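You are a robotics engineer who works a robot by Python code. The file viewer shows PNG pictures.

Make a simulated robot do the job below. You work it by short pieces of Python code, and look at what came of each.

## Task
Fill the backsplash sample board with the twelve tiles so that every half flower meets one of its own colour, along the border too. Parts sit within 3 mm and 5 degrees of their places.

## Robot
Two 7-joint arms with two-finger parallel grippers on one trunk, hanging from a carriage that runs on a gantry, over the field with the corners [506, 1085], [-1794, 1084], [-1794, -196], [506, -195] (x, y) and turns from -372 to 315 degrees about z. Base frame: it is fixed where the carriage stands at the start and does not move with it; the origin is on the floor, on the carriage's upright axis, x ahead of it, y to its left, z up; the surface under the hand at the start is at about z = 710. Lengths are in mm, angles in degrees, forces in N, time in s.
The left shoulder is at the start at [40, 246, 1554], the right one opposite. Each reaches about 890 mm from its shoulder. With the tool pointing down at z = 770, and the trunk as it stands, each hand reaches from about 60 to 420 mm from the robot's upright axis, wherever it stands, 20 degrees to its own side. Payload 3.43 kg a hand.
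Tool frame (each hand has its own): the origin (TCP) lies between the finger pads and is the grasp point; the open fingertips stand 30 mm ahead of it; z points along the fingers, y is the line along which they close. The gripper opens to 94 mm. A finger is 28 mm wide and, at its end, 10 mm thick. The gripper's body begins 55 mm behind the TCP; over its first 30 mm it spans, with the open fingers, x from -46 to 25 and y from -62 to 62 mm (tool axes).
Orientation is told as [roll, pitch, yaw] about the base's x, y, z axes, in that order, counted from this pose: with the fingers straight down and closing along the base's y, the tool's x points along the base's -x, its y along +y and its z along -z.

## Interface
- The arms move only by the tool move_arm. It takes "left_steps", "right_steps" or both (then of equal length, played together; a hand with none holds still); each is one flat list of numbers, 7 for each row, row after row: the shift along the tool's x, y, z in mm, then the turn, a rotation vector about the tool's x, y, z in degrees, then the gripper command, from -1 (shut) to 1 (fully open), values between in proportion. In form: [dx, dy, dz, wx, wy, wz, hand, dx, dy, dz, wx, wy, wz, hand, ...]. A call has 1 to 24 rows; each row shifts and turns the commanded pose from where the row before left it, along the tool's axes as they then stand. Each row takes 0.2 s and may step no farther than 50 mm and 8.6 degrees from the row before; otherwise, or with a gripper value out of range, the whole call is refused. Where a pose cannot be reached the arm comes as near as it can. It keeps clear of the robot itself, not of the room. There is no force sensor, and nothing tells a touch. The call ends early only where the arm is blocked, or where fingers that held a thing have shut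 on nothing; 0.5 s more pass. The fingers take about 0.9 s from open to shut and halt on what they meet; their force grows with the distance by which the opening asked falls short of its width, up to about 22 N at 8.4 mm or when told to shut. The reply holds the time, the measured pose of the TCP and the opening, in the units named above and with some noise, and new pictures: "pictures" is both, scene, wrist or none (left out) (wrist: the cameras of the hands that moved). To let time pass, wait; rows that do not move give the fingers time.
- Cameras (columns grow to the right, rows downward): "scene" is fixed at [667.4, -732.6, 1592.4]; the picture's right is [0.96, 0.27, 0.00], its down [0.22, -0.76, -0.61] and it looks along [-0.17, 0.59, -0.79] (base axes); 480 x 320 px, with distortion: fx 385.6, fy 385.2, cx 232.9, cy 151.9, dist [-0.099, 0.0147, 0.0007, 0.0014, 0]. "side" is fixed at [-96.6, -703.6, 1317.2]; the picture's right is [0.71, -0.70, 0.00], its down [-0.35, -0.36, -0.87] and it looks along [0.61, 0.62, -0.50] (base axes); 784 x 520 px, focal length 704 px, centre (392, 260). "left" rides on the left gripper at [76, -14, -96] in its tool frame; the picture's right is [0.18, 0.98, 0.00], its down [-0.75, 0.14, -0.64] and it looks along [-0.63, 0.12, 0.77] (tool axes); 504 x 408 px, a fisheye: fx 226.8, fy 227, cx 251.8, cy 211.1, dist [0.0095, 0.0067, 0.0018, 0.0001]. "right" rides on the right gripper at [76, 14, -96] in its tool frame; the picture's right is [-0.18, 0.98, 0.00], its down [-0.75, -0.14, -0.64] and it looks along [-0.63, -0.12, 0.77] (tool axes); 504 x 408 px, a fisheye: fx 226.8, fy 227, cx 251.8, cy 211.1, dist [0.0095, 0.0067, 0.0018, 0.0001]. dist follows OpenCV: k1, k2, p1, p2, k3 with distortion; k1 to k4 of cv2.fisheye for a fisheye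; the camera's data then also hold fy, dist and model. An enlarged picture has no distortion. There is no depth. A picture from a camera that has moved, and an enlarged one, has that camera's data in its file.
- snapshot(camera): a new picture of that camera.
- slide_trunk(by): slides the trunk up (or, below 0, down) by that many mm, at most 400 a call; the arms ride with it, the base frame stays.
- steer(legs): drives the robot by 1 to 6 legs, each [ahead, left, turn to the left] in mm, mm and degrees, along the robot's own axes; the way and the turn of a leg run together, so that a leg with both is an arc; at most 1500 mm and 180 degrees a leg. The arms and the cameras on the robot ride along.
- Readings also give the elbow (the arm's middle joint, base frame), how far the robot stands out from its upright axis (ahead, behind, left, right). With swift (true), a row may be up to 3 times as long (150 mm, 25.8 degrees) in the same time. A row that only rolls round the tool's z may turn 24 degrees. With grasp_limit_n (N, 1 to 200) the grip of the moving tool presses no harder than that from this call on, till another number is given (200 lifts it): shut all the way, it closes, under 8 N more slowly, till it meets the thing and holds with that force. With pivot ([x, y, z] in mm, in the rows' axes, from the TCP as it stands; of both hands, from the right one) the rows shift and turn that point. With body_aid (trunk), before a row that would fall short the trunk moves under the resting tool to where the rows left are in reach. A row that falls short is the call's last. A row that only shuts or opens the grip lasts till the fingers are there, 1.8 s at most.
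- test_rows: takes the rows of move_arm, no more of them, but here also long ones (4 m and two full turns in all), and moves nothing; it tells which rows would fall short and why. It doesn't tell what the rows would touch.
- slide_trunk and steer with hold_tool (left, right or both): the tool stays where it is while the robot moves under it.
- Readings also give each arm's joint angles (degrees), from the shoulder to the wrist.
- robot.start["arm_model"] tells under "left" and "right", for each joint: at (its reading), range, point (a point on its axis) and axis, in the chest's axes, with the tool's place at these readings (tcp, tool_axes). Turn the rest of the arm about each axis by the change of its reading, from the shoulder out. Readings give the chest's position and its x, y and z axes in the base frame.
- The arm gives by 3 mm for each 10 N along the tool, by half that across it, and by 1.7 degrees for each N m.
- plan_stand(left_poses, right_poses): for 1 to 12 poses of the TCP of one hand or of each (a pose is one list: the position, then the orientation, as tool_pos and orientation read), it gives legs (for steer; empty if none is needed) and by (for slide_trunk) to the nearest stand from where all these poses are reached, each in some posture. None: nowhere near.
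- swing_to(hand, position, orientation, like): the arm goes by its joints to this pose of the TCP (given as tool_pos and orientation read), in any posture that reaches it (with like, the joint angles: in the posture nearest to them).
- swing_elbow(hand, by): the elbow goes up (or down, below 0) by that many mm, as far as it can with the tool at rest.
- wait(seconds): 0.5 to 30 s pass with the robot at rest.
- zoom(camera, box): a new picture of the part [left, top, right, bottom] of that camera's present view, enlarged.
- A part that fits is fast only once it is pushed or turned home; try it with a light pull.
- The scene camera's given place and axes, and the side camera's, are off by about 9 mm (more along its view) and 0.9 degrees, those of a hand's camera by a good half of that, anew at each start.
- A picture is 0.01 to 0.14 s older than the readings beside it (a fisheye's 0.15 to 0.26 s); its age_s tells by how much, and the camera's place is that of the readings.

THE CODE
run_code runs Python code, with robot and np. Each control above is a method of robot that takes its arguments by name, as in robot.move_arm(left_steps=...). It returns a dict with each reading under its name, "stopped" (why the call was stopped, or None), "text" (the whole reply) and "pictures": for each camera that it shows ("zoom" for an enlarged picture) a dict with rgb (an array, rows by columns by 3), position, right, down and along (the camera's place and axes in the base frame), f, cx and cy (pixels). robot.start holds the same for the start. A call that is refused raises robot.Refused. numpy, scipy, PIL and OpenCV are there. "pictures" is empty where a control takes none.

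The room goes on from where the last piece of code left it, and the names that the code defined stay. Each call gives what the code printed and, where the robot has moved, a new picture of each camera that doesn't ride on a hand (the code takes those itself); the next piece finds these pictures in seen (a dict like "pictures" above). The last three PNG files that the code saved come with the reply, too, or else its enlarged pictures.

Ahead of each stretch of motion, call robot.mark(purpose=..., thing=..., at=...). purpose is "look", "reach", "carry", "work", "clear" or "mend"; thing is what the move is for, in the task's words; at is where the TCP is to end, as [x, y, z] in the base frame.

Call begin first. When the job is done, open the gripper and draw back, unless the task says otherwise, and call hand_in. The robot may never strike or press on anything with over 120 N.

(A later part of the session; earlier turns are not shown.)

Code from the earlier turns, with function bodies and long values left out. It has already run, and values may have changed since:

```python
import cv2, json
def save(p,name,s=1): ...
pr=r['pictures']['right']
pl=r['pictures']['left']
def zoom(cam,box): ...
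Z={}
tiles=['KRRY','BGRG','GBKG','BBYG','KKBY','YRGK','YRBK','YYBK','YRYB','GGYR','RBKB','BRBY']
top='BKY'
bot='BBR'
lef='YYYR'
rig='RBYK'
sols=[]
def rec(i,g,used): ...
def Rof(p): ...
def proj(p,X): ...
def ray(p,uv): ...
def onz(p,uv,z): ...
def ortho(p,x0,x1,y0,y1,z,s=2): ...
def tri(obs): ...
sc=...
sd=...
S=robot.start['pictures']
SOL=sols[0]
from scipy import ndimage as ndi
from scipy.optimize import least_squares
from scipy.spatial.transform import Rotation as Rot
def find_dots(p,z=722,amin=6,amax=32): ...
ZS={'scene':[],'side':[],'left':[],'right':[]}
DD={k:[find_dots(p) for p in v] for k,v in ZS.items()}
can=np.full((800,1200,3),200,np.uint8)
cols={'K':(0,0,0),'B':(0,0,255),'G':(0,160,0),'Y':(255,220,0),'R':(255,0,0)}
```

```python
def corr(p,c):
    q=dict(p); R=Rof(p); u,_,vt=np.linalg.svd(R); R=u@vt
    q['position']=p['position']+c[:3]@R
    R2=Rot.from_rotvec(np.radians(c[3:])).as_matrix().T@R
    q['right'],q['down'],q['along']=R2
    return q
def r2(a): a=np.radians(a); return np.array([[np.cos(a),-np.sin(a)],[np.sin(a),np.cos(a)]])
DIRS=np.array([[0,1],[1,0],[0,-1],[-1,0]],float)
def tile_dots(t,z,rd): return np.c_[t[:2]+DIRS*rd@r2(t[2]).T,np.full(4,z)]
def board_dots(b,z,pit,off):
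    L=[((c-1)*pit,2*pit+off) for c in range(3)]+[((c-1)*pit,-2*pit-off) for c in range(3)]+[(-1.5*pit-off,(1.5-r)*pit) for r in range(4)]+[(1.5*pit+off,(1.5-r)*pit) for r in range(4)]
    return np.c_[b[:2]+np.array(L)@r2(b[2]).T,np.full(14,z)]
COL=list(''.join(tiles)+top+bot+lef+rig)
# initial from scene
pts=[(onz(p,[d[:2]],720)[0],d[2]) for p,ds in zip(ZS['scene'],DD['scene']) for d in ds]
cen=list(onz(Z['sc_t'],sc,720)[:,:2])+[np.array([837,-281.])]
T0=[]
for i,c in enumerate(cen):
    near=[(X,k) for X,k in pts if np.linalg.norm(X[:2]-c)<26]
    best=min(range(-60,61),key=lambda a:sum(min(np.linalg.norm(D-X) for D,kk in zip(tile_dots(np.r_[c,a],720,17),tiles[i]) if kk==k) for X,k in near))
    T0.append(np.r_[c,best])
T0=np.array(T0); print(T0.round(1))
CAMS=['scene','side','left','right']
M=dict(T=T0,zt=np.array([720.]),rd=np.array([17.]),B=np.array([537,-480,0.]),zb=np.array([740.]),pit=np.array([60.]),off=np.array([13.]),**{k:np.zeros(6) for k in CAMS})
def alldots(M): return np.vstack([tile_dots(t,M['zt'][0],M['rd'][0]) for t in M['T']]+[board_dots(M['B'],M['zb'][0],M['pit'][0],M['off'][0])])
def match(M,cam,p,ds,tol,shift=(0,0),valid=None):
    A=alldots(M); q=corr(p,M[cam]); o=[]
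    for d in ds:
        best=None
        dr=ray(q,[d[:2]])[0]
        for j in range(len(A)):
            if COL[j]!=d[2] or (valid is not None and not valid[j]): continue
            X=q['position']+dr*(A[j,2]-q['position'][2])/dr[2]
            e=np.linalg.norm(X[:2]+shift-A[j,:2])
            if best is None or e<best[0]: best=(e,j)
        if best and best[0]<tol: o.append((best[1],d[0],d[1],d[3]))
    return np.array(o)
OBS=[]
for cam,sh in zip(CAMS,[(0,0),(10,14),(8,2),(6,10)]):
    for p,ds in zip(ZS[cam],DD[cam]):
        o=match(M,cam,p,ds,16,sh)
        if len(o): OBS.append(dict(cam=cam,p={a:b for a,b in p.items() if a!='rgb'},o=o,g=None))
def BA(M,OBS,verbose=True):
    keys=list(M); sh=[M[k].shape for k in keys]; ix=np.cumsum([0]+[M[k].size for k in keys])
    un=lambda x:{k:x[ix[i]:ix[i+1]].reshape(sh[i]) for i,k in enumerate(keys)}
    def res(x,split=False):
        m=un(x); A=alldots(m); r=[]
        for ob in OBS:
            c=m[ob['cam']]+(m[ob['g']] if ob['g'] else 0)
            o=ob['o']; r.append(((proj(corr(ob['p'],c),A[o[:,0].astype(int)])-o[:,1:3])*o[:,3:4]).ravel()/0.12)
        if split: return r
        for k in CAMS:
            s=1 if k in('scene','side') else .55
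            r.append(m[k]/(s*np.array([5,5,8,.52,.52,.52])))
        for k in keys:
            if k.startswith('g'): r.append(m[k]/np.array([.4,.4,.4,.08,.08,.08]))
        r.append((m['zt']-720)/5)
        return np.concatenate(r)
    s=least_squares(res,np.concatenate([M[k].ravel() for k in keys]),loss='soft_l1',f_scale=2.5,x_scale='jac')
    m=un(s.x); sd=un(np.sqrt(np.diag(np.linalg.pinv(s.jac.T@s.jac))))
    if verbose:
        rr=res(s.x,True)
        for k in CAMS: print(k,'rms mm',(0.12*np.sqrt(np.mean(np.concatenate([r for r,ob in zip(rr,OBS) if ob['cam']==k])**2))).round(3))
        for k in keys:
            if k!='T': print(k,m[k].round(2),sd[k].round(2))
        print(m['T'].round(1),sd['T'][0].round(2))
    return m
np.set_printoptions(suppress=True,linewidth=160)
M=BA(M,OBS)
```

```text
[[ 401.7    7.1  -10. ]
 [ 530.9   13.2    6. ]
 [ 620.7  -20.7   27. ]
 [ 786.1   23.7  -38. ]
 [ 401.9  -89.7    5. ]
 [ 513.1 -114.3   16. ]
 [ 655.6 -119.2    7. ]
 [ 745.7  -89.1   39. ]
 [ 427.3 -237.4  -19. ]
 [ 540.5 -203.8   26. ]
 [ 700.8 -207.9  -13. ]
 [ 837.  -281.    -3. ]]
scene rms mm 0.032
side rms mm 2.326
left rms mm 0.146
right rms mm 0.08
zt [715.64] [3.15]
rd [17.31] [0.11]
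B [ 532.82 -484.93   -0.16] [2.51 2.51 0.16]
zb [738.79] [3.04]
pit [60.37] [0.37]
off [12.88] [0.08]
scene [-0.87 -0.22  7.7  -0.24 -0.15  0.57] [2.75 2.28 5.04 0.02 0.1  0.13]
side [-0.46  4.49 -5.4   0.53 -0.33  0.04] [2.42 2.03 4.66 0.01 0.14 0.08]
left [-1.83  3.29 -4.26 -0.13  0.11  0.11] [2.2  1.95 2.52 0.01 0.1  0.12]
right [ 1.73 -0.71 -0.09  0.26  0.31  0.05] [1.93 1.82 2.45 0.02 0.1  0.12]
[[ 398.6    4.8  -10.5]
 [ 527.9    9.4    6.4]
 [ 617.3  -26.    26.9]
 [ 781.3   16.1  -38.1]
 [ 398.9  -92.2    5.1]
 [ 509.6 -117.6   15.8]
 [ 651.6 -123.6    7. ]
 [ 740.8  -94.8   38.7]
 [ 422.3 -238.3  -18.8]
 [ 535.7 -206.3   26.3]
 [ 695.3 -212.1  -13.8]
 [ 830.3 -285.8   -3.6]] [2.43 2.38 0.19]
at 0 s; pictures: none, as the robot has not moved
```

```python
OBS=[]
for cam in CAMS:
    for p,ds in zip(ZS[cam],DD[cam]):
        o=match(M,cam,p,ds,2)
        if len(o): OBS.append(dict(cam=cam,p={a:b for a,b in p.items() if a!='rgb'},o=o,g=None))
M=BA(M,OBS)
zt=M['zt'][0]; zb=M['zb'][0]
q=corr(Z['sd_3'],M['side'])
f=lambda uv:(np.array(uv,float)+.5)/1.6-.5
C=onz(q,f([(301,333),(659,220),(861,460),(490,587)]),zt); print(C.round(1),np.linalg.norm(C-np.roll(C,1,0),axis=1))
def vdist(q,X,uv):
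    return least_squares(lambda h:proj(q,X+[0,0,h[0]])-uv,[0.]).x[0]
print('thick',vdist(q,C[3],f((490,640))),vdist(q,C[2],f((858,514))),vdist(q,C[0],f((302,387))))
q=corr(Z['sd_2'],M['side'])
X=onz(q,f([(237,417)]),zb)[0]; print('border thick',X,vdist(q,X,f((234,473))))
X=onz(q,f([(66,477)]),zb-10)[0]; print('board thick',X,vdist(q,X,f((60,592))))
B=M['B'];pit=M['pit'][0]
bp=lambda a,b,z:np.r_[B[:2]+r2(B[2])@[a,b],z]
print('rib',vdist(q,bp(-.5*pit,2*pit,zb),f((862,217))))
q=corr(Z['sd_1'],M['side'])
print('rib',vdist(q,bp(.5*pit,pit,zb),f((617,699))),vdist(q,bp(.5*pit,2*pit,zb),f((214,486))))
save(ortho(q,540,650,-450,-340,zb,9),'a.png')
save(ortho(corr(ZS['scene'][9],M['scene']),420,560,-450,-340,zb-5,8),'b.png')
for cam in ['left','right']:
    for p in ZS[cam][:3]: print(p['position'],p['along'])
r=robot.snapshot(camera='right'); print(r['text'])
```

```text
scene rms mm 0.031
side rms mm 0.028
left rms mm 0.146
right rms mm 0.08
zt [715.67] [3.15]
rd [17.31] [0.11]
B [ 532.79 -484.94   -0.17] [2.51 2.51 0.16]
zb [738.81] [3.04]
pit [60.36] [0.37]
off [12.88] [0.08]
scene [-0.77 -0.31  7.69 -0.24 -0.16  0.58] [2.75 2.28 5.04 0.02 0.1  0.13]
side [-0.44  4.56 -5.4   0.53 -0.33  0.04] [2.42 2.03 4.66 0.01 0.14 0.08]
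left [-1.84  3.28 -4.27 -0.13  0.11  0.11] [2.2  1.95 2.52 0.01 0.1  0.12]
right [ 1.72 -0.73 -0.11  0.26  0.3   0.05] [1.93 1.82 2.45 0.02 0.1  0.12]
[[ 398.6    4.8  -10.5]
 [ 527.9    9.4    6.4]
 [ 617.3  -26.    26.9]
 [ 781.3   16.   -38.4]
 [ 398.9  -92.2    5.1]
 [ 509.6 -117.6   15.8]
 [ 651.6 -123.6    7. ]
 [ 740.8  -94.8   38.7]
 [ 422.3 -238.3  -18.8]
 [ 535.7 -206.3   26.3]
 [ 695.3 -212.1  -13.8]
 [ 830.3 -285.8   -3.6]] [2.43 2.38 0.19]
[[ 404.6 -203.4  715.7]
 [ 457.3 -221.3  715.7]
 [ 439.5 -273.9  715.7]
 [ 386.5 -256.3  715.7]] [55.97520626 55.61750383 55.52129717 55.84713154]
thick -9.0994654771307 -9.384718642744083 -9.508833548673644
border thick [ 412.03344487 -334.80017792  738.80875781] -9.169409251372622
board thick [ 397.48698319 -320.26324943  728.80875781] -19.197083788218894
rib -5.2429533997590685
rib -5.101666006168481 -5.43190718916183
[ 313.6  -34.4 1116.8] [ 0.631   0.1164 -0.767 ]
[ 313.6  -34.4 1116.8] [ 0.631   0.1164 -0.767 ]
[ 313.6  -34.4 1116.8] [ 0.631   0.1164 -0.767 ]
[ 261.  -302.  1154.2] [ 0.6317 -0.1171 -0.7663]
[ 261.  -302.  1154.2] [ 0.6317 -0.1171 -0.7663]
[ 261.  -302.  1154.2] [ 0.6317 -0.1171 -0.7663]
taken
at 0 s; pictures: a.png, b.png
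```

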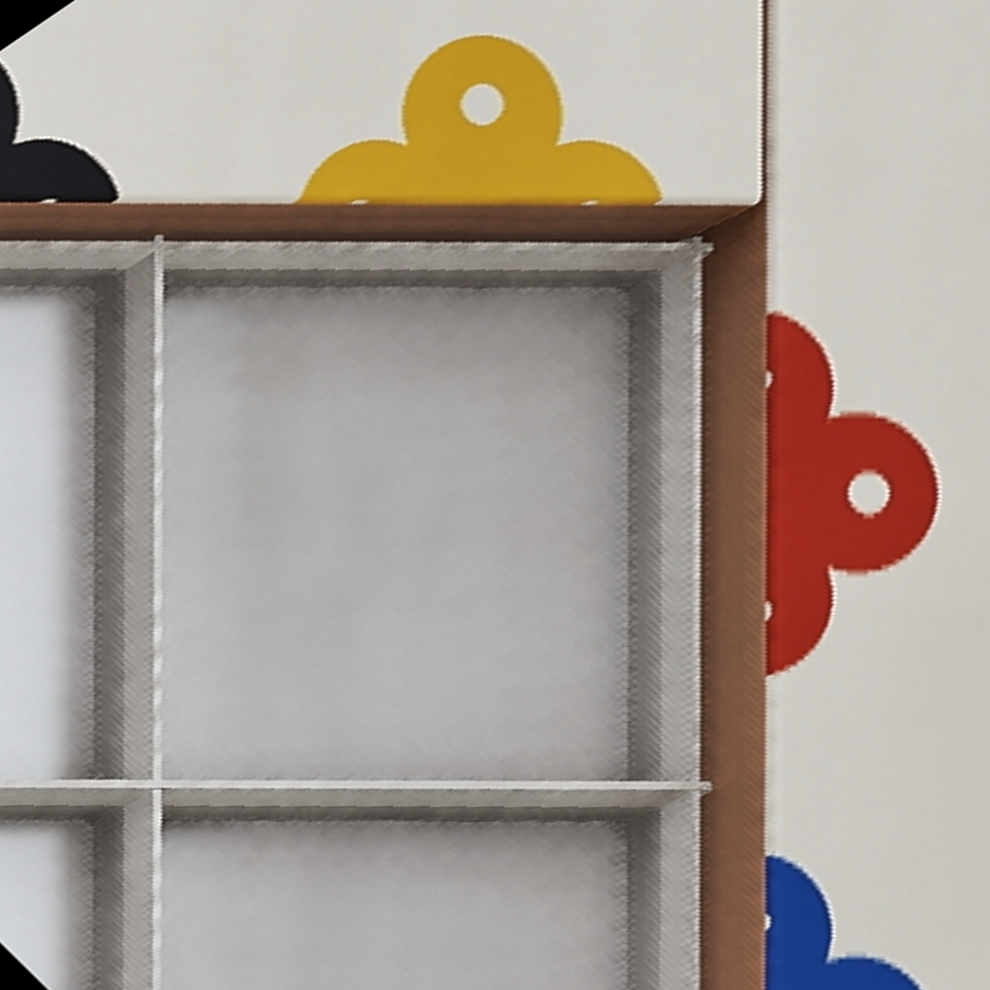

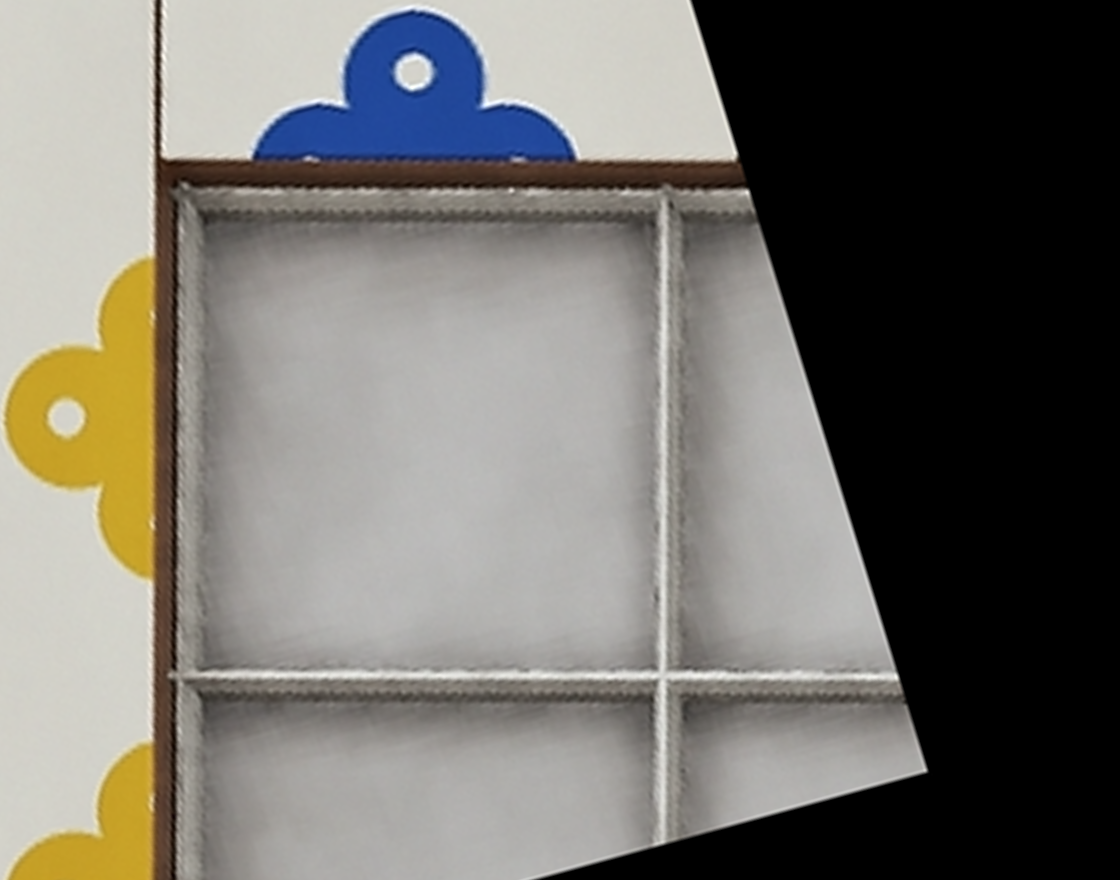

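```python
Z['w1']=zoom('side',[440,0,784,340]); save(Z['w1'],'a.png',1.5)
Z['w2']=zoom('scene',[300,100,480,320]); save(Z['w2'],'b.png',2.5)
Z['w3']=zoom('side',[300,0,560,260]); save(Z['w3'],'c.png',1.6)
```

```text
at 0 s; pictures: a.png, b.png, c.png
```

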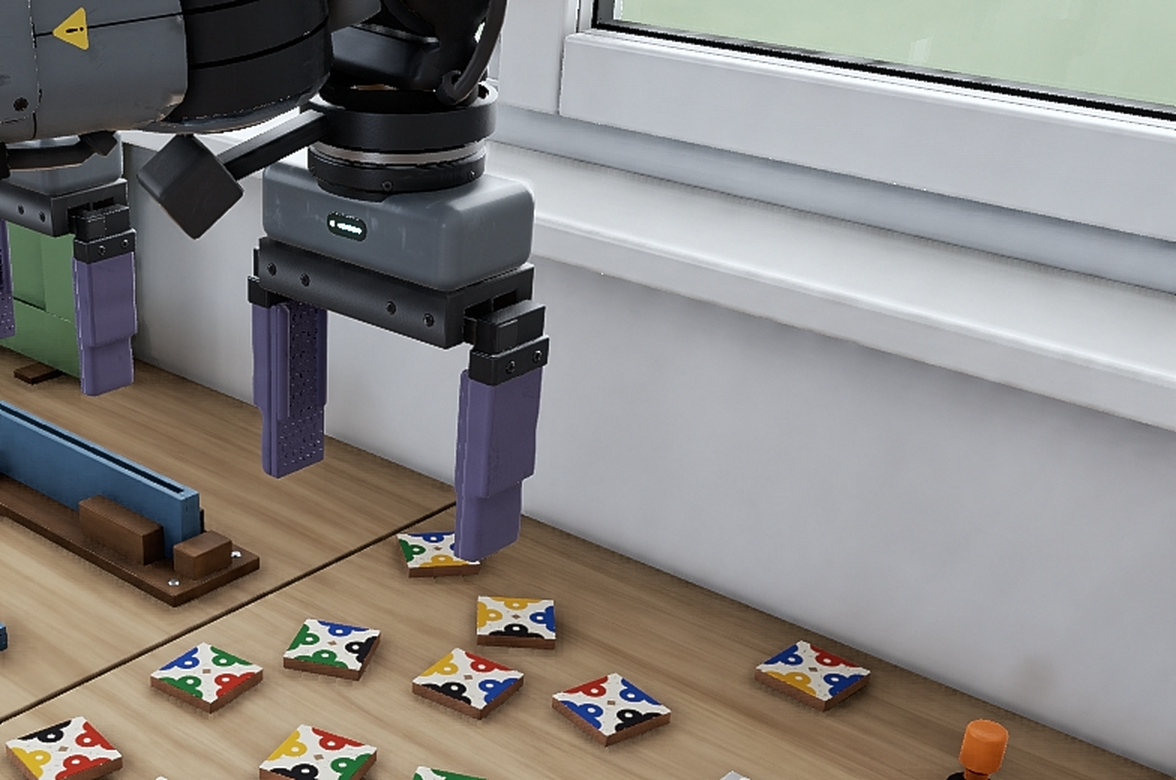

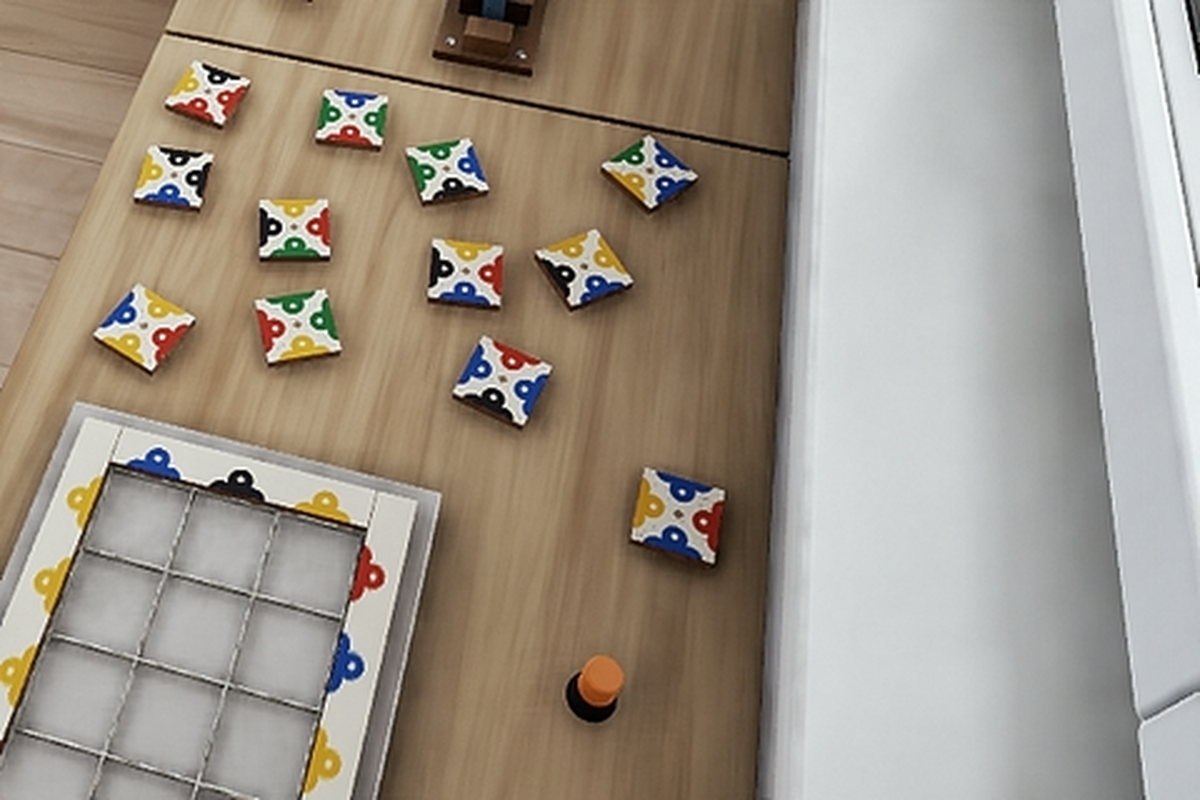

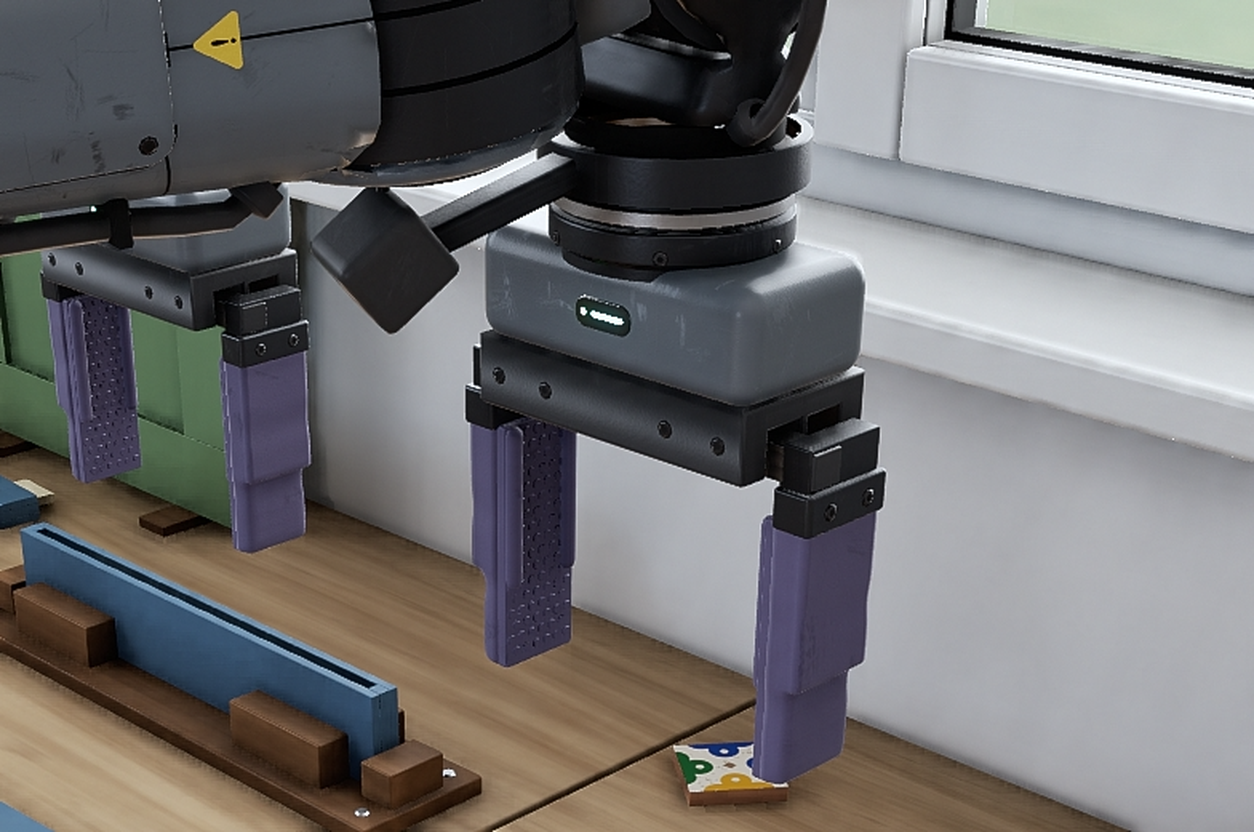

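```python
q1=corr(Z['w1'],M['side']); q2=corr(Z['w2'],M['scene'])
print('table edge',onz(q1,np.array([(524,515),(1150,775)])/1.5,706),onz(q2,np.array([(790,158),(757,790)])/2.5,706))
def xz(qa,ua,qb,ub):
    a=ray(qa,ua)[0][[0,2]]; b=ray(qb,ub)[0][[0,2]]
    t=np.linalg.solve(np.c_[a,-b],(qb['position']-qa['position'])[[0,2]]); return qa['position'][[0,2]]+t[0]*a
print('sill low',xz(q1,np.array([[900,352]])/1.5,q2,np.array([[797,400]])/2.5))
print('sill low b',xz(q1,np.array([[900,352]])/1.5,q2,np.array([[778,400]])/2.5))
print('sill top',xz(q1,np.array([[900,305]])/1.5,q2,np.array([[812,400]])/2.5))
print('lifter',onz(q2,np.array([(591,697)])/2.5,708))
AM=robot.start['arm_model']
def fk(hand,q,full=False):
    a=AM[hand]; R=np.eye(3); t=np.zeros(3); pts=[];axs=[]
    for i in range(7):
        ax=np.array(a['axis'][i]); ax=ax/np.linalg.norm(ax); p=np.array(a['point'][i])
        pts.append(R@p+t); axs.append(R@ax)
        Ri=cv2.Rodrigues(ax*np.radians(q[i]-a['at'][i]))[0]
        t=t+R@(p-Ri@p); R=R@Ri
    P=R@np.array(a['tcp'])+t; Rt=R@np.array(a['tool_axes']).T
    return (P,Rt,np.array(pts),np.array(axs)) if full else (P,Rt)
R0=np.diag([-1.,1,-1])
def Rtool(o): return Rot.from_euler('xyz',o,degrees=True).as_matrix()@R0
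print(fk('right',[0]*7,True))
for i,(t,k,s) in enumerate(SOL):
    turn=(90*k+M['B'][2]-M['T'][t,2]+180)%360-180
    print(divmod(i,3),t,M['T'][t].round(0),'turn',round(turn))
```

```text
table edge [[ 892.68083371   15.73122516  706.        ]
 [ 883.36311712 -495.20093382  706.        ]] [[ 896.11265029   68.70930774  706.        ]
 [ 894.76339219 -451.84246396  706.        ]]
sill low [841.91082669 949.77331986]
sill low b [830.98170074 954.01412765]
sill top [841.12615291 979.24887521]
lifter [[ 788.60871856 -423.48525109  708.        ]]
(array([  39.94630447, -246.21130329, -889.90437126]), array([[-1.        ,  0.00003668, -0.00006266],
       [ 0.00003668,  1.        ,  0.0000198 ],
       [ 0.00006266,  0.0000198 , -1.        ]]), array([[  40.        , -173.2       ,    0.        ],
       [  40.        , -246.2       ,    0.        ],
       [  40.00602533, -246.16481426, -101.62144816],
       [  71.24751087, -246.13665715, -338.73681836],
       [  39.89459505, -246.18540833, -621.76728014],
       [  39.95821018, -246.2150655 , -699.90437167],
       [  39.95476379, -246.21397644, -754.90437156]]), array([[ 0.        , -1.        ,  0.        ],
       [-1.        ,  0.        ,  0.00005958],
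       [-0.00003106, -0.00003752, -1.        ],
       [ 0.00002505, -1.        ,  0.00005835],
       [-1.        , -0.00000097,  0.00001179],
       [-0.00004404, -1.        , -0.0000198 ],
       [-0.00006266,  0.0000198 , -1.        ]]))
(0, 0) 8 [ 422. -238.  -19.] turn -71
(0, 1) 4 [399. -92.   5.] turn -5
(0, 2) 5 [ 510. -118.   16.] turn -16
(1, 0) 9 [ 536. -206.   26.] turn -116
(1, 1) 1 [528.   9.   6.] turn -7
(1, 2) 2 [617. -26.  27.] turn -27
(2, 0) 3 [781.  16. -38.] turn -52
(2, 1) 11 [ 830. -286.   -4.] turn 93
(2, 2) 7 [741. -95.  39.] turn -129
(3, 0) 10 [ 695. -212.  -14.] turn 104
(3, 1) 6 [ 652. -124.    7.] turn -7
(3, 2) 0 [399.   5. -11.] turn -80
at 0 s; pictures: none, as the robot has not moved
```

```python
RNG=np.array(AM['right']['range'])
def ik(P,R,q0,hand='right',w=0.02):
    def res(q):
        p,Rt=fk(hand,q); return np.r_[p-P,300*Rot.from_matrix(Rt@R.T).as_rotvec(),w*(q-q0)*[1,3,1,1,3,1,.1]]
    s=least_squares(res,q0,bounds=(RNG[:,0],RNG[:,1])); return s.x,np.linalg.norm(s.fun[:6])
def cell(i,M_=None):
    m=M_ or M; r,c=divmod(i,3); return m['B'][:2]+r2(m['B'][2])@np.array([(c-1),(1.5-r)])*m['pit'][0]
poses=[(np.r_[M['T'][3,:2],742],[0,0,52]),(np.r_[M['T'][11,:2],742],[0,-20,-4]),(np.r_[M['T'][8,:2],742],[0,0,71]),(np.r_[M['T'][8,:2],830],[0,0,71]),(np.r_[M['T'][0,:2],742],[0,0,79]),(np.r_[M['T'][4,:2],820],[0,0,5]),(np.r_[cell(11),765],[0,0,0]),(np.r_[cell(0),820],[0,0,0]),(np.r_[cell(7),765],[0,-20,90]),(np.r_[cell(9),765],[0,0,90]),(np.r_[M['T'][7,:2],742],[0,0,129])]
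for ch in [(220,0,1300),(250,30,1340),(250,60,1360),(200,60,1300)]:
    print(ch)
    for P,o in poses:
        q,e=ik(P-ch,Rtool(o),np.array([10,10,0,80,0,-80,0.])); print('  ',P.round(),o,q.round(),round(e,1))
print(robot.plan_stand(right_poses=[list(map(float,np.r_[P,o])) for P,o in poses]))
```

```text
(220, 0, 1300)
   [781.  16. 742.] [0, 0, 52] [ 38. -17. -21.  32.  -3. -73. -22.] 0.0
   [ 830. -286.  742.] [0, -20, -4] [ 21.   3.   2.  62.  -3. -63.   4.] 0.0
   [ 422. -238.  742.] [0, 0, 71] [-39.   2.  -2. 120.  -0. -81. -68.] 0.0
   [ 422. -238.  830.] [0, 0, 71] [-41.   3.  -3. 135.   3. -94. -69.] 0.0
   [399.   5. 742.] [0, 0, 79] [ -9.  15. -59. 107.  -2. -89. -17.] 0.0
   [399. -92. 820.] [0, 0, 5] [-24.  22. -41. 129.  -5. -97.  45.] 0.0
   [ 593. -576.  765.] [0, 0, 0] [  9.   9.  44.  79.   1. -91. -45.] 0.0
   [ 473. -394.  820.] [0, 0, 0] [ -20.  -10.   29.  123.    7. -100.  -38.] 0.0
   [ 533. -515.  765.] [0, -20, 90] [  11.   -0.   59.   85.    3. -108. -150.] 0.0
   [ 472. -575.  765.] [0, 0, 90] [  -0.   -0.   57.   94.    2.  -94. -149.] 0.0
   [741. -95. 742.] [0, 0, 129] [  19.   -6.  -16.   65.   -2.  -85. -110.] 0.0
(250, 30, 1340)
   [781.  16. 742.] [0, 0, 52] [ 30. -13. -22.  40.  -3. -72. -23.] 0.0
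   [ 830. -286.  742.] [0, -20, -4] [ 18.   3.   7.  60.  -4. -58.   1.] 0.0
   [ 422. -238.  742.] [0, 0, 71] [-42.  -4.   7. 115.  -6. -73. -73.] 0.0
   [ 422. -238.  830.] [0, 0, 71] [-46.  -6.   5. 131.   3. -85. -83.] 0.0
   [399.   5. 742.] [0, 0, 79] [-11.  21. -62. 105.  -0. -81. -15.] 0.0
   [399. -92. 820.] [0, 0, 5] [-30.  28. -40. 127.  -4. -87.  46.] 0.0
   [ 593. -576.  765.] [0, 0, 0] [  9.  11.  49.  71.   0. -85. -50.] 0.0
   [ 473. -394.  820.] [0, 0, 0] [-18. -15.  40. 117.   6. -94. -48.] 0.0
   [ 533. -515.  765.] [0, -20, 90] [  11.    3.   64.   76.    2. -102. -155.] 0.0
   [ 472. -575.  765.] [0, 0, 90] [   1.    2.   63.   85.    1.  -87. -154.] 0.0
   [741. -95. 742.] [0, 0, 129] [  14.   -3.  -15.   66.   -2.  -81. -112.] 0.0
(250, 60, 1360)
   [781.  16. 742.] [0, 0, 52] [ 30. -11. -20.  38.  -3. -69. -26.] 0.0
   [ 830. -286.  742.] [0, -20, -4] [ 20.   4.  12.  53.  -4. -54.  -4.] 0.0
   [ 422. -238.  742.] [0, 0, 71] [-38.  -8.  15. 110. -10. -71. -79.] 0.0
   [ 422. -238.  830.] [0, 0, 71] [-42. -14.  15. 127.   3. -83. -94.] 0.1
   [399.   5. 742.] [0, 0, 79] [-14.  23. -57. 104.   1. -77. -20.] 0.0
   [399. -92. 820.] [0, 0, 5] [-35.  27. -32. 125.  -1. -82.  37.] 0.0
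   [ 593. -576.  765.] [0, 0, 0] [ 13.  15.  50.  60.   0. -79. -53.] 0.0
   [ 473. -394.  820.] [0, 0, 0] [-14. -14.  46. 111.   4. -92. -51.] 0.0
   [ 533. -515.  765.] [0, -20, 90] [  13.    9.   66.   66.    2.  -97. -156.] 0.0
   [ 472. -575.  765.] [0, 0, 90] [   3.    7.   65.   76.    0.  -83. -155.] 0.0
   [741. -95. 742.] [0, 0, 129] [  14.   -2.  -11.   63.   -2.  -78. -115.] 0.0
(200, 60, 1300)
   [781.  16. 742.] [0, 0, 52] [ 37. -12. -17.  36.  -3. -75. -29.] 0.0
   [ 830. -286.  742.] [0, -20, -4] [ 27.   4.  11.  53.  -3. -60.  -5.] 0.0
   [ 422. -238.  742.] [0, 0, 71] [-33.  -9.  13. 118.   1. -84. -87.] 0.0
   [ 422. -238.  830.] [0, 0, 71] [-35.  -6.  10. 133.   7. -97. -90.] 0.0
   [399.   5. 742.] [0, 0, 79] [-16.  18. -47. 112.  -2. -88. -27.] 0.0
   [399. -92. 820.] [0, 0, 5] [-33.  17. -24. 132.  -3. -95.  27.] 0.0
   [ 593. -576.  765.] [0, 0, 0] [ 17.  17.  45.  63.   1. -87. -49.] 0.0
   [ 473. -394.  820.] [0, 0, 0] [ -11.   -7.   39.  116.    6. -102.  -45.] 0.0
   [ 533. -515.  765.] [0, -20, 90] [  17.   10.   60.   71.    2. -105. -151.] 0.0
   [ 472. -575.  765.] [0, 0, 90] [   5.    9.   59.   82.    1.  -92. -150.] 0.0
   [741. -95. 742.] [0, 0, 129] [  21.   -4.  -10.   64.   -2.  -85. -117.] 0.0
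{'stopped': None, 'text': 'legs: [[505.9, 75.0, 0.0]]\nby: -300.0', 'legs': [[505.9, 75.0, 0.0]], 'by': -300.0, 'pictures': {}}
at 0 s; pictures: scene, side
```

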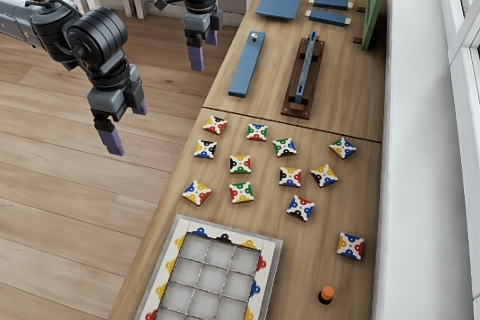

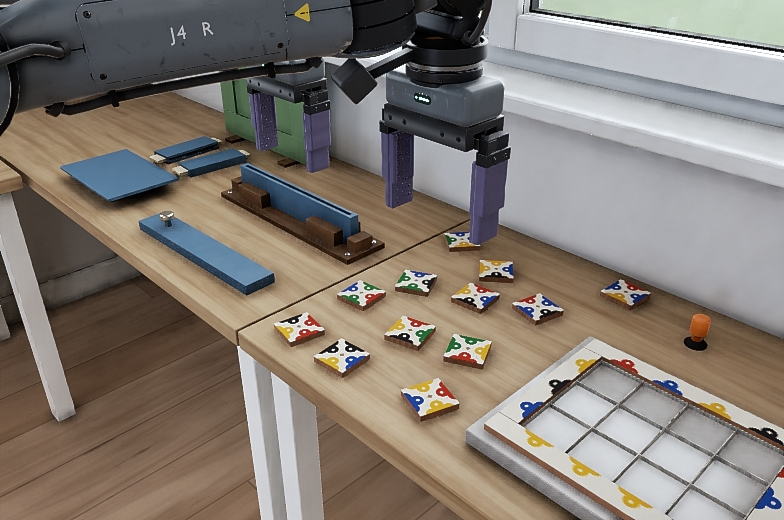

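```python
from scipy.spatial.transform import Slerp
CMD={h:(np.array(robot.start[h+'_tool_pos'],float),Rtool([0,0,0])) for h in('left','right')}
LOG=[]
def gw(w): return float(np.clip(2*w/94-1,-1,1))
def rows_of(hand,poses,grips):
    P,R=CMD[hand]; rows=[]
    for (P1,R1),g in zip(poses,grips):
        rows+=list(R.T@(P1-P))+list(np.degrees(Rot.from_matrix(R.T@R1).as_rotvec()))+[g]; P,R=P1,R1
    return [float(x) for x in rows]
def show(r,h='right'):
    print('t',r['t'],'stop',r['stopped'],'pos',r[h+'_tool_pos'],'ori',r[h+'_orientation'],'gap',r[h+'_finger_gap'],'q',r[h+'_joint angles'],'chest',r['chest position'])
def go(hand,poses,grips,**kw):
    global last
    if np.isscalar(grips): grips=[grips]*len(poses)
    r=robot.move_arm(**{hand+'_steps':rows_of(hand,poses,grips)},**kw)
    CMD[hand]=(np.array(poses[-1][0]),poses[-1][1]); last=r; LOG.append((hand,CMD[hand],{a:b for a,b in r.items() if a!='pictures'}))
    show(r,hand); print('   cmd',CMD[hand][0].round(1))
    if r['stopped']: print(r['text'])
    return r
def ease(n,a=0.3):
    u=(np.arange(n)+.5)/n; v=np.minimum(1,np.minimum(u,1-u)/a); v=np.sin(v*np.pi/2); return np.cumsum(v)/v.sum()
def line(hand,P1,R1,n):
    P,R=CMD[hand]; sl=Slerp([0,1],Rot.from_matrix([R,R1]))
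    return [(P+(P1-P)*s,sl(min(s,1)).as_matrix()) for s in ease(n)]
robot.mark(purpose='clear',thing='left hand, out of the way of the tiles',at=[310,270,1110])
ps=line('left',np.array([310,270,1110.]),Rtool([0,0,0]),9)
print(robot.test_rows(left_steps=rows_of('left',ps,[1]*9))['text'])
r=go('left',ps,1)
robot.mark(purpose='reach',thing='tiles',at=[579,-266,1057])
r=robot.steer(legs=[[240,50,0]]); print(r['text'])
p=robot.snapshot(camera='right')['pictures']['right']; print({a:b for a,b in p.items() if a!='rgb'}); save(p,'a.png',2)
```

```text
left hand would fall short: row 7, 8, 9 (row 7: the arm would meet the robot's body; short by 32.0 mm and 0.0 degrees; another posture of the arm reaches the last pose; with body_aid the robot looks for a place from which the rows are in reach)
t 1.9 stop None pos [330.5, 196.5, 1088.0] ori [-0.1, 0.0, 0.1] gap 93.9 q [-16.1, 0.3, -6.7, 120.3, -6.0, -104.3, 12.3] chest [0.2, -0.0, 1554.2]
   cmd [ 310.  270. 1110.]
t: 3.9
left_tool_pos: [571.3, 245.6, 1088.2]
left_orientation: [0.0, 0.0, 0.1]
left_finger_gap: 93.9
left_joint angles: [-16.0, 0.4, -6.9, 120.2, -6.0, -104.3, 12.6]
left_elbow: [218.8, 292.4, 1217.3]
right_tool_pos: [578.0, -267.5, 1058.7]
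right_orientation: [0.0, 0.1, 0.0]
right_finger_gap: 94.0
right_joint angles: [-13.9, -3.9, 13.7, 114.2, -2.6, -99.8, -11.7]
right_elbow: [228.0, -178.0, 1215.0]
trunk travel left (down, up): [-707.0, 74.0]
robot x, y, heading: [237.1, 50.6, -0.1]
stands out: [385.0, 94.0, 305.0, 378.0]
chest position: [239.9, 49.5, 1553.5]
chest axes: [[1.0, 0.0, 0.0001], [0.0, 1.0, 0.0], [-0.0001, 0.0, 1.0]]
{'position': array([ 501.6, -252.2, 1154.4]), 'right': array([ 0.1841,  0.9829, -0.0007]), 'down': array([ 0.7534, -0.1407,  0.6423]), 'along': array([ 0.6313, -0.1188, -0.7664]), 'f': 226.8, 'cx': 251.8, 'cy': 211.1, 'fy': 227.0, 'dist': array([0.0095, 0.0067, 0.0018, 0.0001]), 'model': 'fisheye', 'age_s': 0.247}
at 4 s; pictures: scene, side, a.png
```

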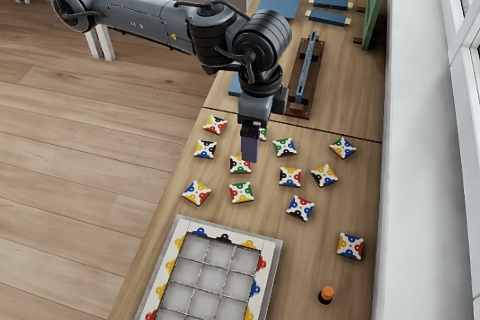

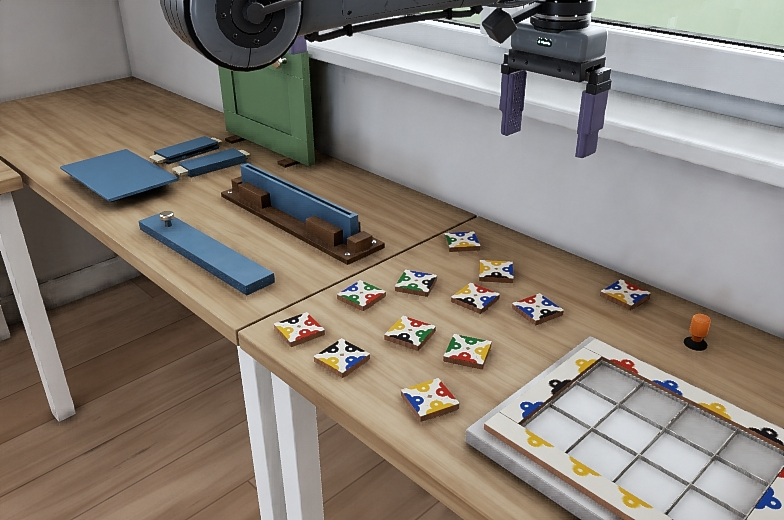

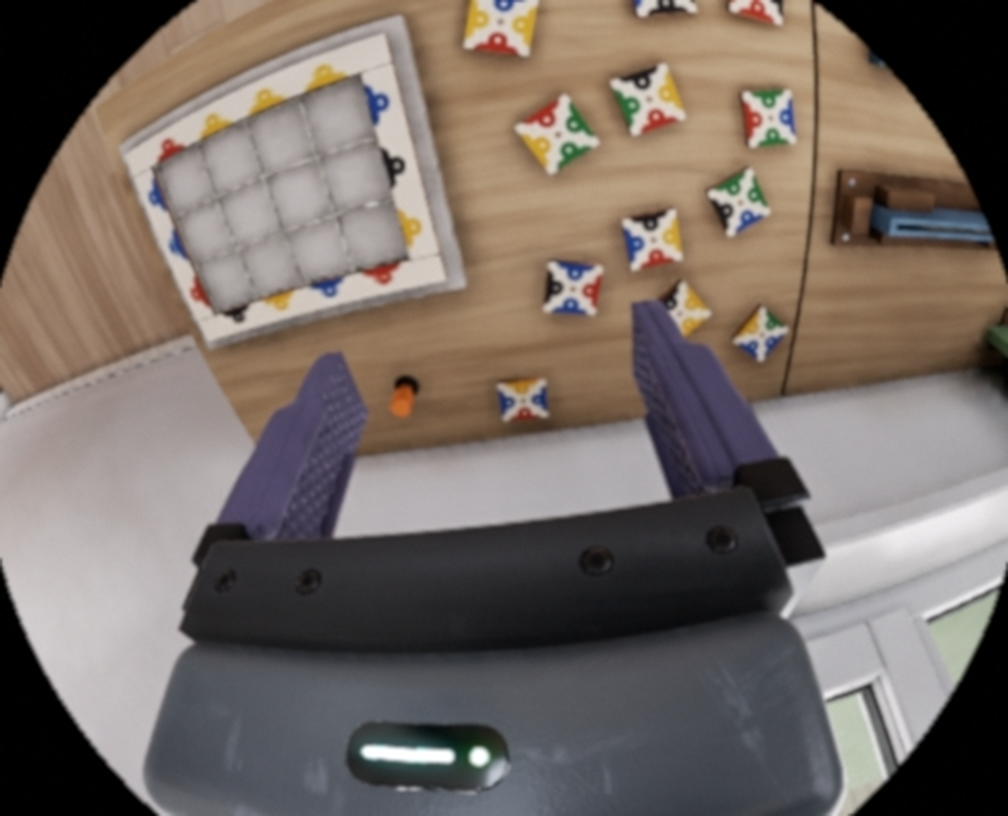

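```python
last=r
for ob in OBS:
    if ob['cam']=='right': ob['g']='g0'
    if ob['cam']=='left': ob['g']='gl0'
M['g0']=np.zeros(6); M['gl0']=np.zeros(6)
VALID=np.ones(62,bool)
def zoom_at(cam,X,half_mm=45,minpx=None,p0=None):
    p0=p0 or (S[cam] if cam in S else robot.snapshot(camera=cam)['pictures'][cam])
    q=corr(p0,M[cam]); H,W=p0['rgb'].shape[:2]
    uv=proj(q,np.array(X)+np.array([[a,b,0] for a in(-1,1) for b in(-1,1)])*half_mm)
    lo=uv.min(0);hi=uv.max(0); c=(lo+hi)/2; h=np.maximum((hi-lo)/2,[W/12,H/12])
    box=np.r_[np.maximum(c-h,0),np.minimum(c+h,[W,H])]
    if box[2]-box[0]<20 or box[3]-box[1]<20: return None
    return zoom(cam,box)
def collect(cam,g,boxes,tol=5):
    n=0; M[g]=np.zeros(6)
    for b in boxes:
        p=zoom(cam,b); o=match(M,cam,p,find_dots(p,727),tol,valid=VALID)
        if len(o): OBS.append(dict(cam=cam,p={a:b for a,b in p.items() if a!='rgb'},o=o,g=g)); n+=len(o)
    print(cam,g,n)
collect('right','g1',[(120,30,220,130),(120,80,220,180),(65,65,165,165),(250,20,350,120),(320,40,420,140),(260,95,360,195),(240,150,340,250),(320,110,420,210)])
p=robot.snapshot(camera='left')['pictures']['left']; save(p,'a.png',2)
collect('left','gl1',[(x,y,x+100,y+100) for x in (40,110) for y in (20,90,150)])
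M=BA(M,OBS)
print(tri([(corr(S['scene'],M['scene']),(299,97)),(corr(S['side'],M['side']),(356,217))]))
```

```text
right g1 80
left gl1 100
scene rms mm 0.031
side rms mm 0.028
left rms mm 0.123
right rms mm 0.063
zt [715.62] [2.23]
rd [17.33] [0.03]
B [ 533.23 -484.71   -0.12] [2.13 1.89 0.08]
zb [738.74] [2.23]
pit [60.41] [0.09]
off [12.89] [0.03]
scene [-0.38 -0.4   7.23 -0.23 -0.17  0.53] [2.23 2.01 2.31 0.01 0.05 0.06]
side [ 0.1   4.48 -5.79  0.54 -0.37  0.02] [2.09 1.89 2.54 0.01 0.07 0.04]
left [-1.25  2.75 -4.1  -0.1   0.09  0.03] [1.85 1.85 2.48 0.06 0.08 0.08]
right [ 1.31 -0.37  0.03  0.31  0.35 -0.02] [1.86 1.8  2.41 0.06 0.07 0.08]
g0 [ 0.43 -0.1  -0.26 -0.04 -0.    0.04] [0.36 0.32 0.32 0.06 0.06 0.06]
gl0 [-0.25  0.64 -0.4  -0.04  0.06  0.05] [0.37 0.42 0.34 0.06 0.06 0.06]
g1 [-0.4   0.09  0.26  0.07  0.03 -0.05] [0.36 0.32 0.32 0.06 0.06 0.06]
gl1 [ 0.22 -0.55  0.37  0.03 -0.05 -0.04] [0.37 0.41 0.34 0.06 0.06 0.06]
[[ 398.5    5.3  -10.5]
 [ 527.9   10.     6.5]
 [ 617.4  -25.3   26.9]
 [ 781.6   16.9  -38.3]
 [ 398.9  -91.8    5.1]
 [ 509.7 -117.1   15.8]
 [ 651.8 -123.     7. ]
 [ 741.1  -94.1   38.8]
 [ 422.5 -238.   -18.8]
 [ 535.9 -205.9   26.3]
 [ 695.6 -211.6  -13.7]
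 [ 830.8 -285.2   -3.6]] [2.15 1.84 0.12]
(array([626.67335177, 129.7508823 , 772.94834363]), [np.float64(1.5924879350273429), np.float64(1.5924879350272634)])
at 4 s; pictures: a.png
```

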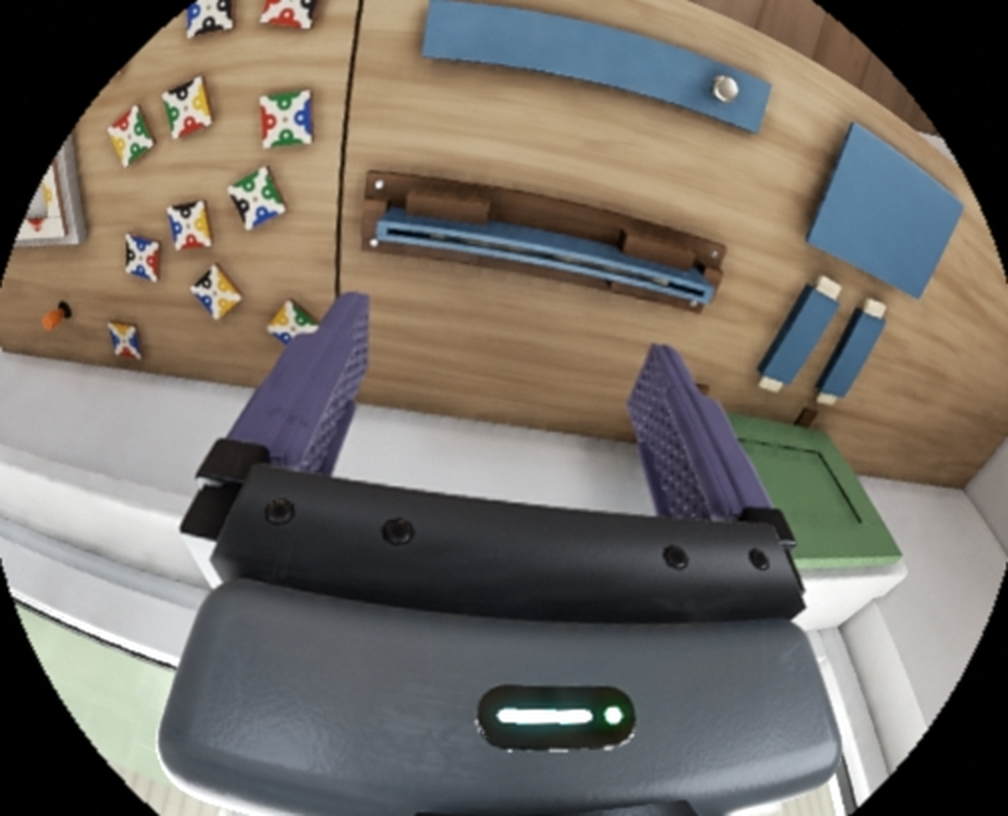

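```python
robot.mark(purpose='reach',thing='tiles',at=[579,-266,835])
r=robot.slide_trunk(by=-222); last=r; print(r['text'])
p=robot.snapshot(camera='right')['pictures']['right']; print(p['position']); save(p,'a.png',2)
collect('right','g2',[(60,40,200,180),(80,100,220,240),(300,30,440,170),(260,150,400,290),(340,100,470,230)])
M=BA(M,OBS)
P=np.array(r['right_tool_pos'])
Z['f1']=zoom_at('side',P+[0,0,-15],55); save(Z['f1'],'b.png',1.6)
Z['f2']=zoom_at('scene',P+[0,0,-15],55); save(Z['f2'],'c.png',2.5)
```

```text
t: 7.2
left_tool_pos: [571.3, 245.7, 866.5]
left_orientation: [0.0, 0.0, 0.1]
left_finger_gap: 93.9
left_joint angles: [-16.0, 0.5, -6.9, 120.1, -5.9, -104.2, 12.5]
left_elbow: [215.8, 292.5, 997.8]
right_tool_pos: [580.2, -265.9, 837.4]
right_orientation: [0.0, 0.1, 0.0]
right_finger_gap: 94.0
right_joint angles: [-14.0, -3.9, 13.6, 114.2, -2.3, -99.8, -11.8]
right_elbow: [229.7, -180.8, 993.7]
trunk travel left (down, up): [-485.0, 296.0]
robot x, y, heading: [237.5, 45.6, 0.2]
stands out: [385.0, 94.0, 305.0, 378.0]
chest position: [239.7, 49.6, 1330.9]
chest axes: [[1.0, 0.0, 0.0], [0.0, 1.0, 0.0], [0.0, 0.0, 1.0]]
[ 501.9 -251.8  931.9]
right g2 46
scene rms mm 0.033
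side rms mm 0.028
left rms mm 0.124
right rms mm 0.061
zt [715.67] [2.2]
rd [17.32] [0.02]
B [ 533.2  -484.54   -0.1 ] [2.12 1.87 0.08]
zb [738.77] [2.19]
pit [60.4] [0.07]
off [12.89] [0.03]
scene [-0.19 -0.59  7.41 -0.23 -0.19  0.51] [2.21 1.99 2.22 0.01 0.05 0.06]
side [ 0.2   4.5  -5.72  0.54 -0.39  0.  ] [2.08 1.88 2.47 0.01 0.07 0.04]
left [-1.19  2.53 -4.25 -0.1   0.11  0.02] [1.83 1.83 2.48 0.06 0.07 0.08]
right [ 1.29 -0.23  0.07  0.24  0.38 -0.05] [1.85 1.78 2.41 0.05 0.07 0.07]
g0 [ 0.48 -0.32 -0.33  0.02 -0.02  0.06] [0.34 0.29 0.32 0.05 0.05 0.05]
gl0 [-0.27  0.67 -0.35 -0.04  0.05  0.04] [0.36 0.41 0.33 0.06 0.06 0.06]
g1 [-0.29 -0.16  0.15  0.13  0.01 -0.03] [0.27 0.29 0.25 0.06 0.05 0.05]
gl1 [ 0.24 -0.59  0.31  0.03 -0.05 -0.04] [0.36 0.41 0.33 0.06 0.06 0.06]
g2 [-0.13  0.51  0.17 -0.14  0.03 -0.03] [0.27 0.27 0.31 0.06 0.05 0.05]
[[ 398.3    5.3  -10.4]
 [ 527.7   10.1    6.5]
 [ 617.1  -25.2   26.9]
 [ 781.3   17.   -38.3]
 [ 398.8  -91.8    5.2]
 [ 509.5 -117.    15.8]
 [ 651.6 -122.9    7.1]
 [ 740.9  -93.9   38.8]
 [ 422.4 -237.9  -18.8]
 [ 535.7 -205.8   26.4]
 [ 695.4 -211.4  -13.7]
 [ 830.6 -284.9   -3.6]] [2.14 1.82 0.12]
at 7 s; pictures: scene, side, a.png, b.png, c.png
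```

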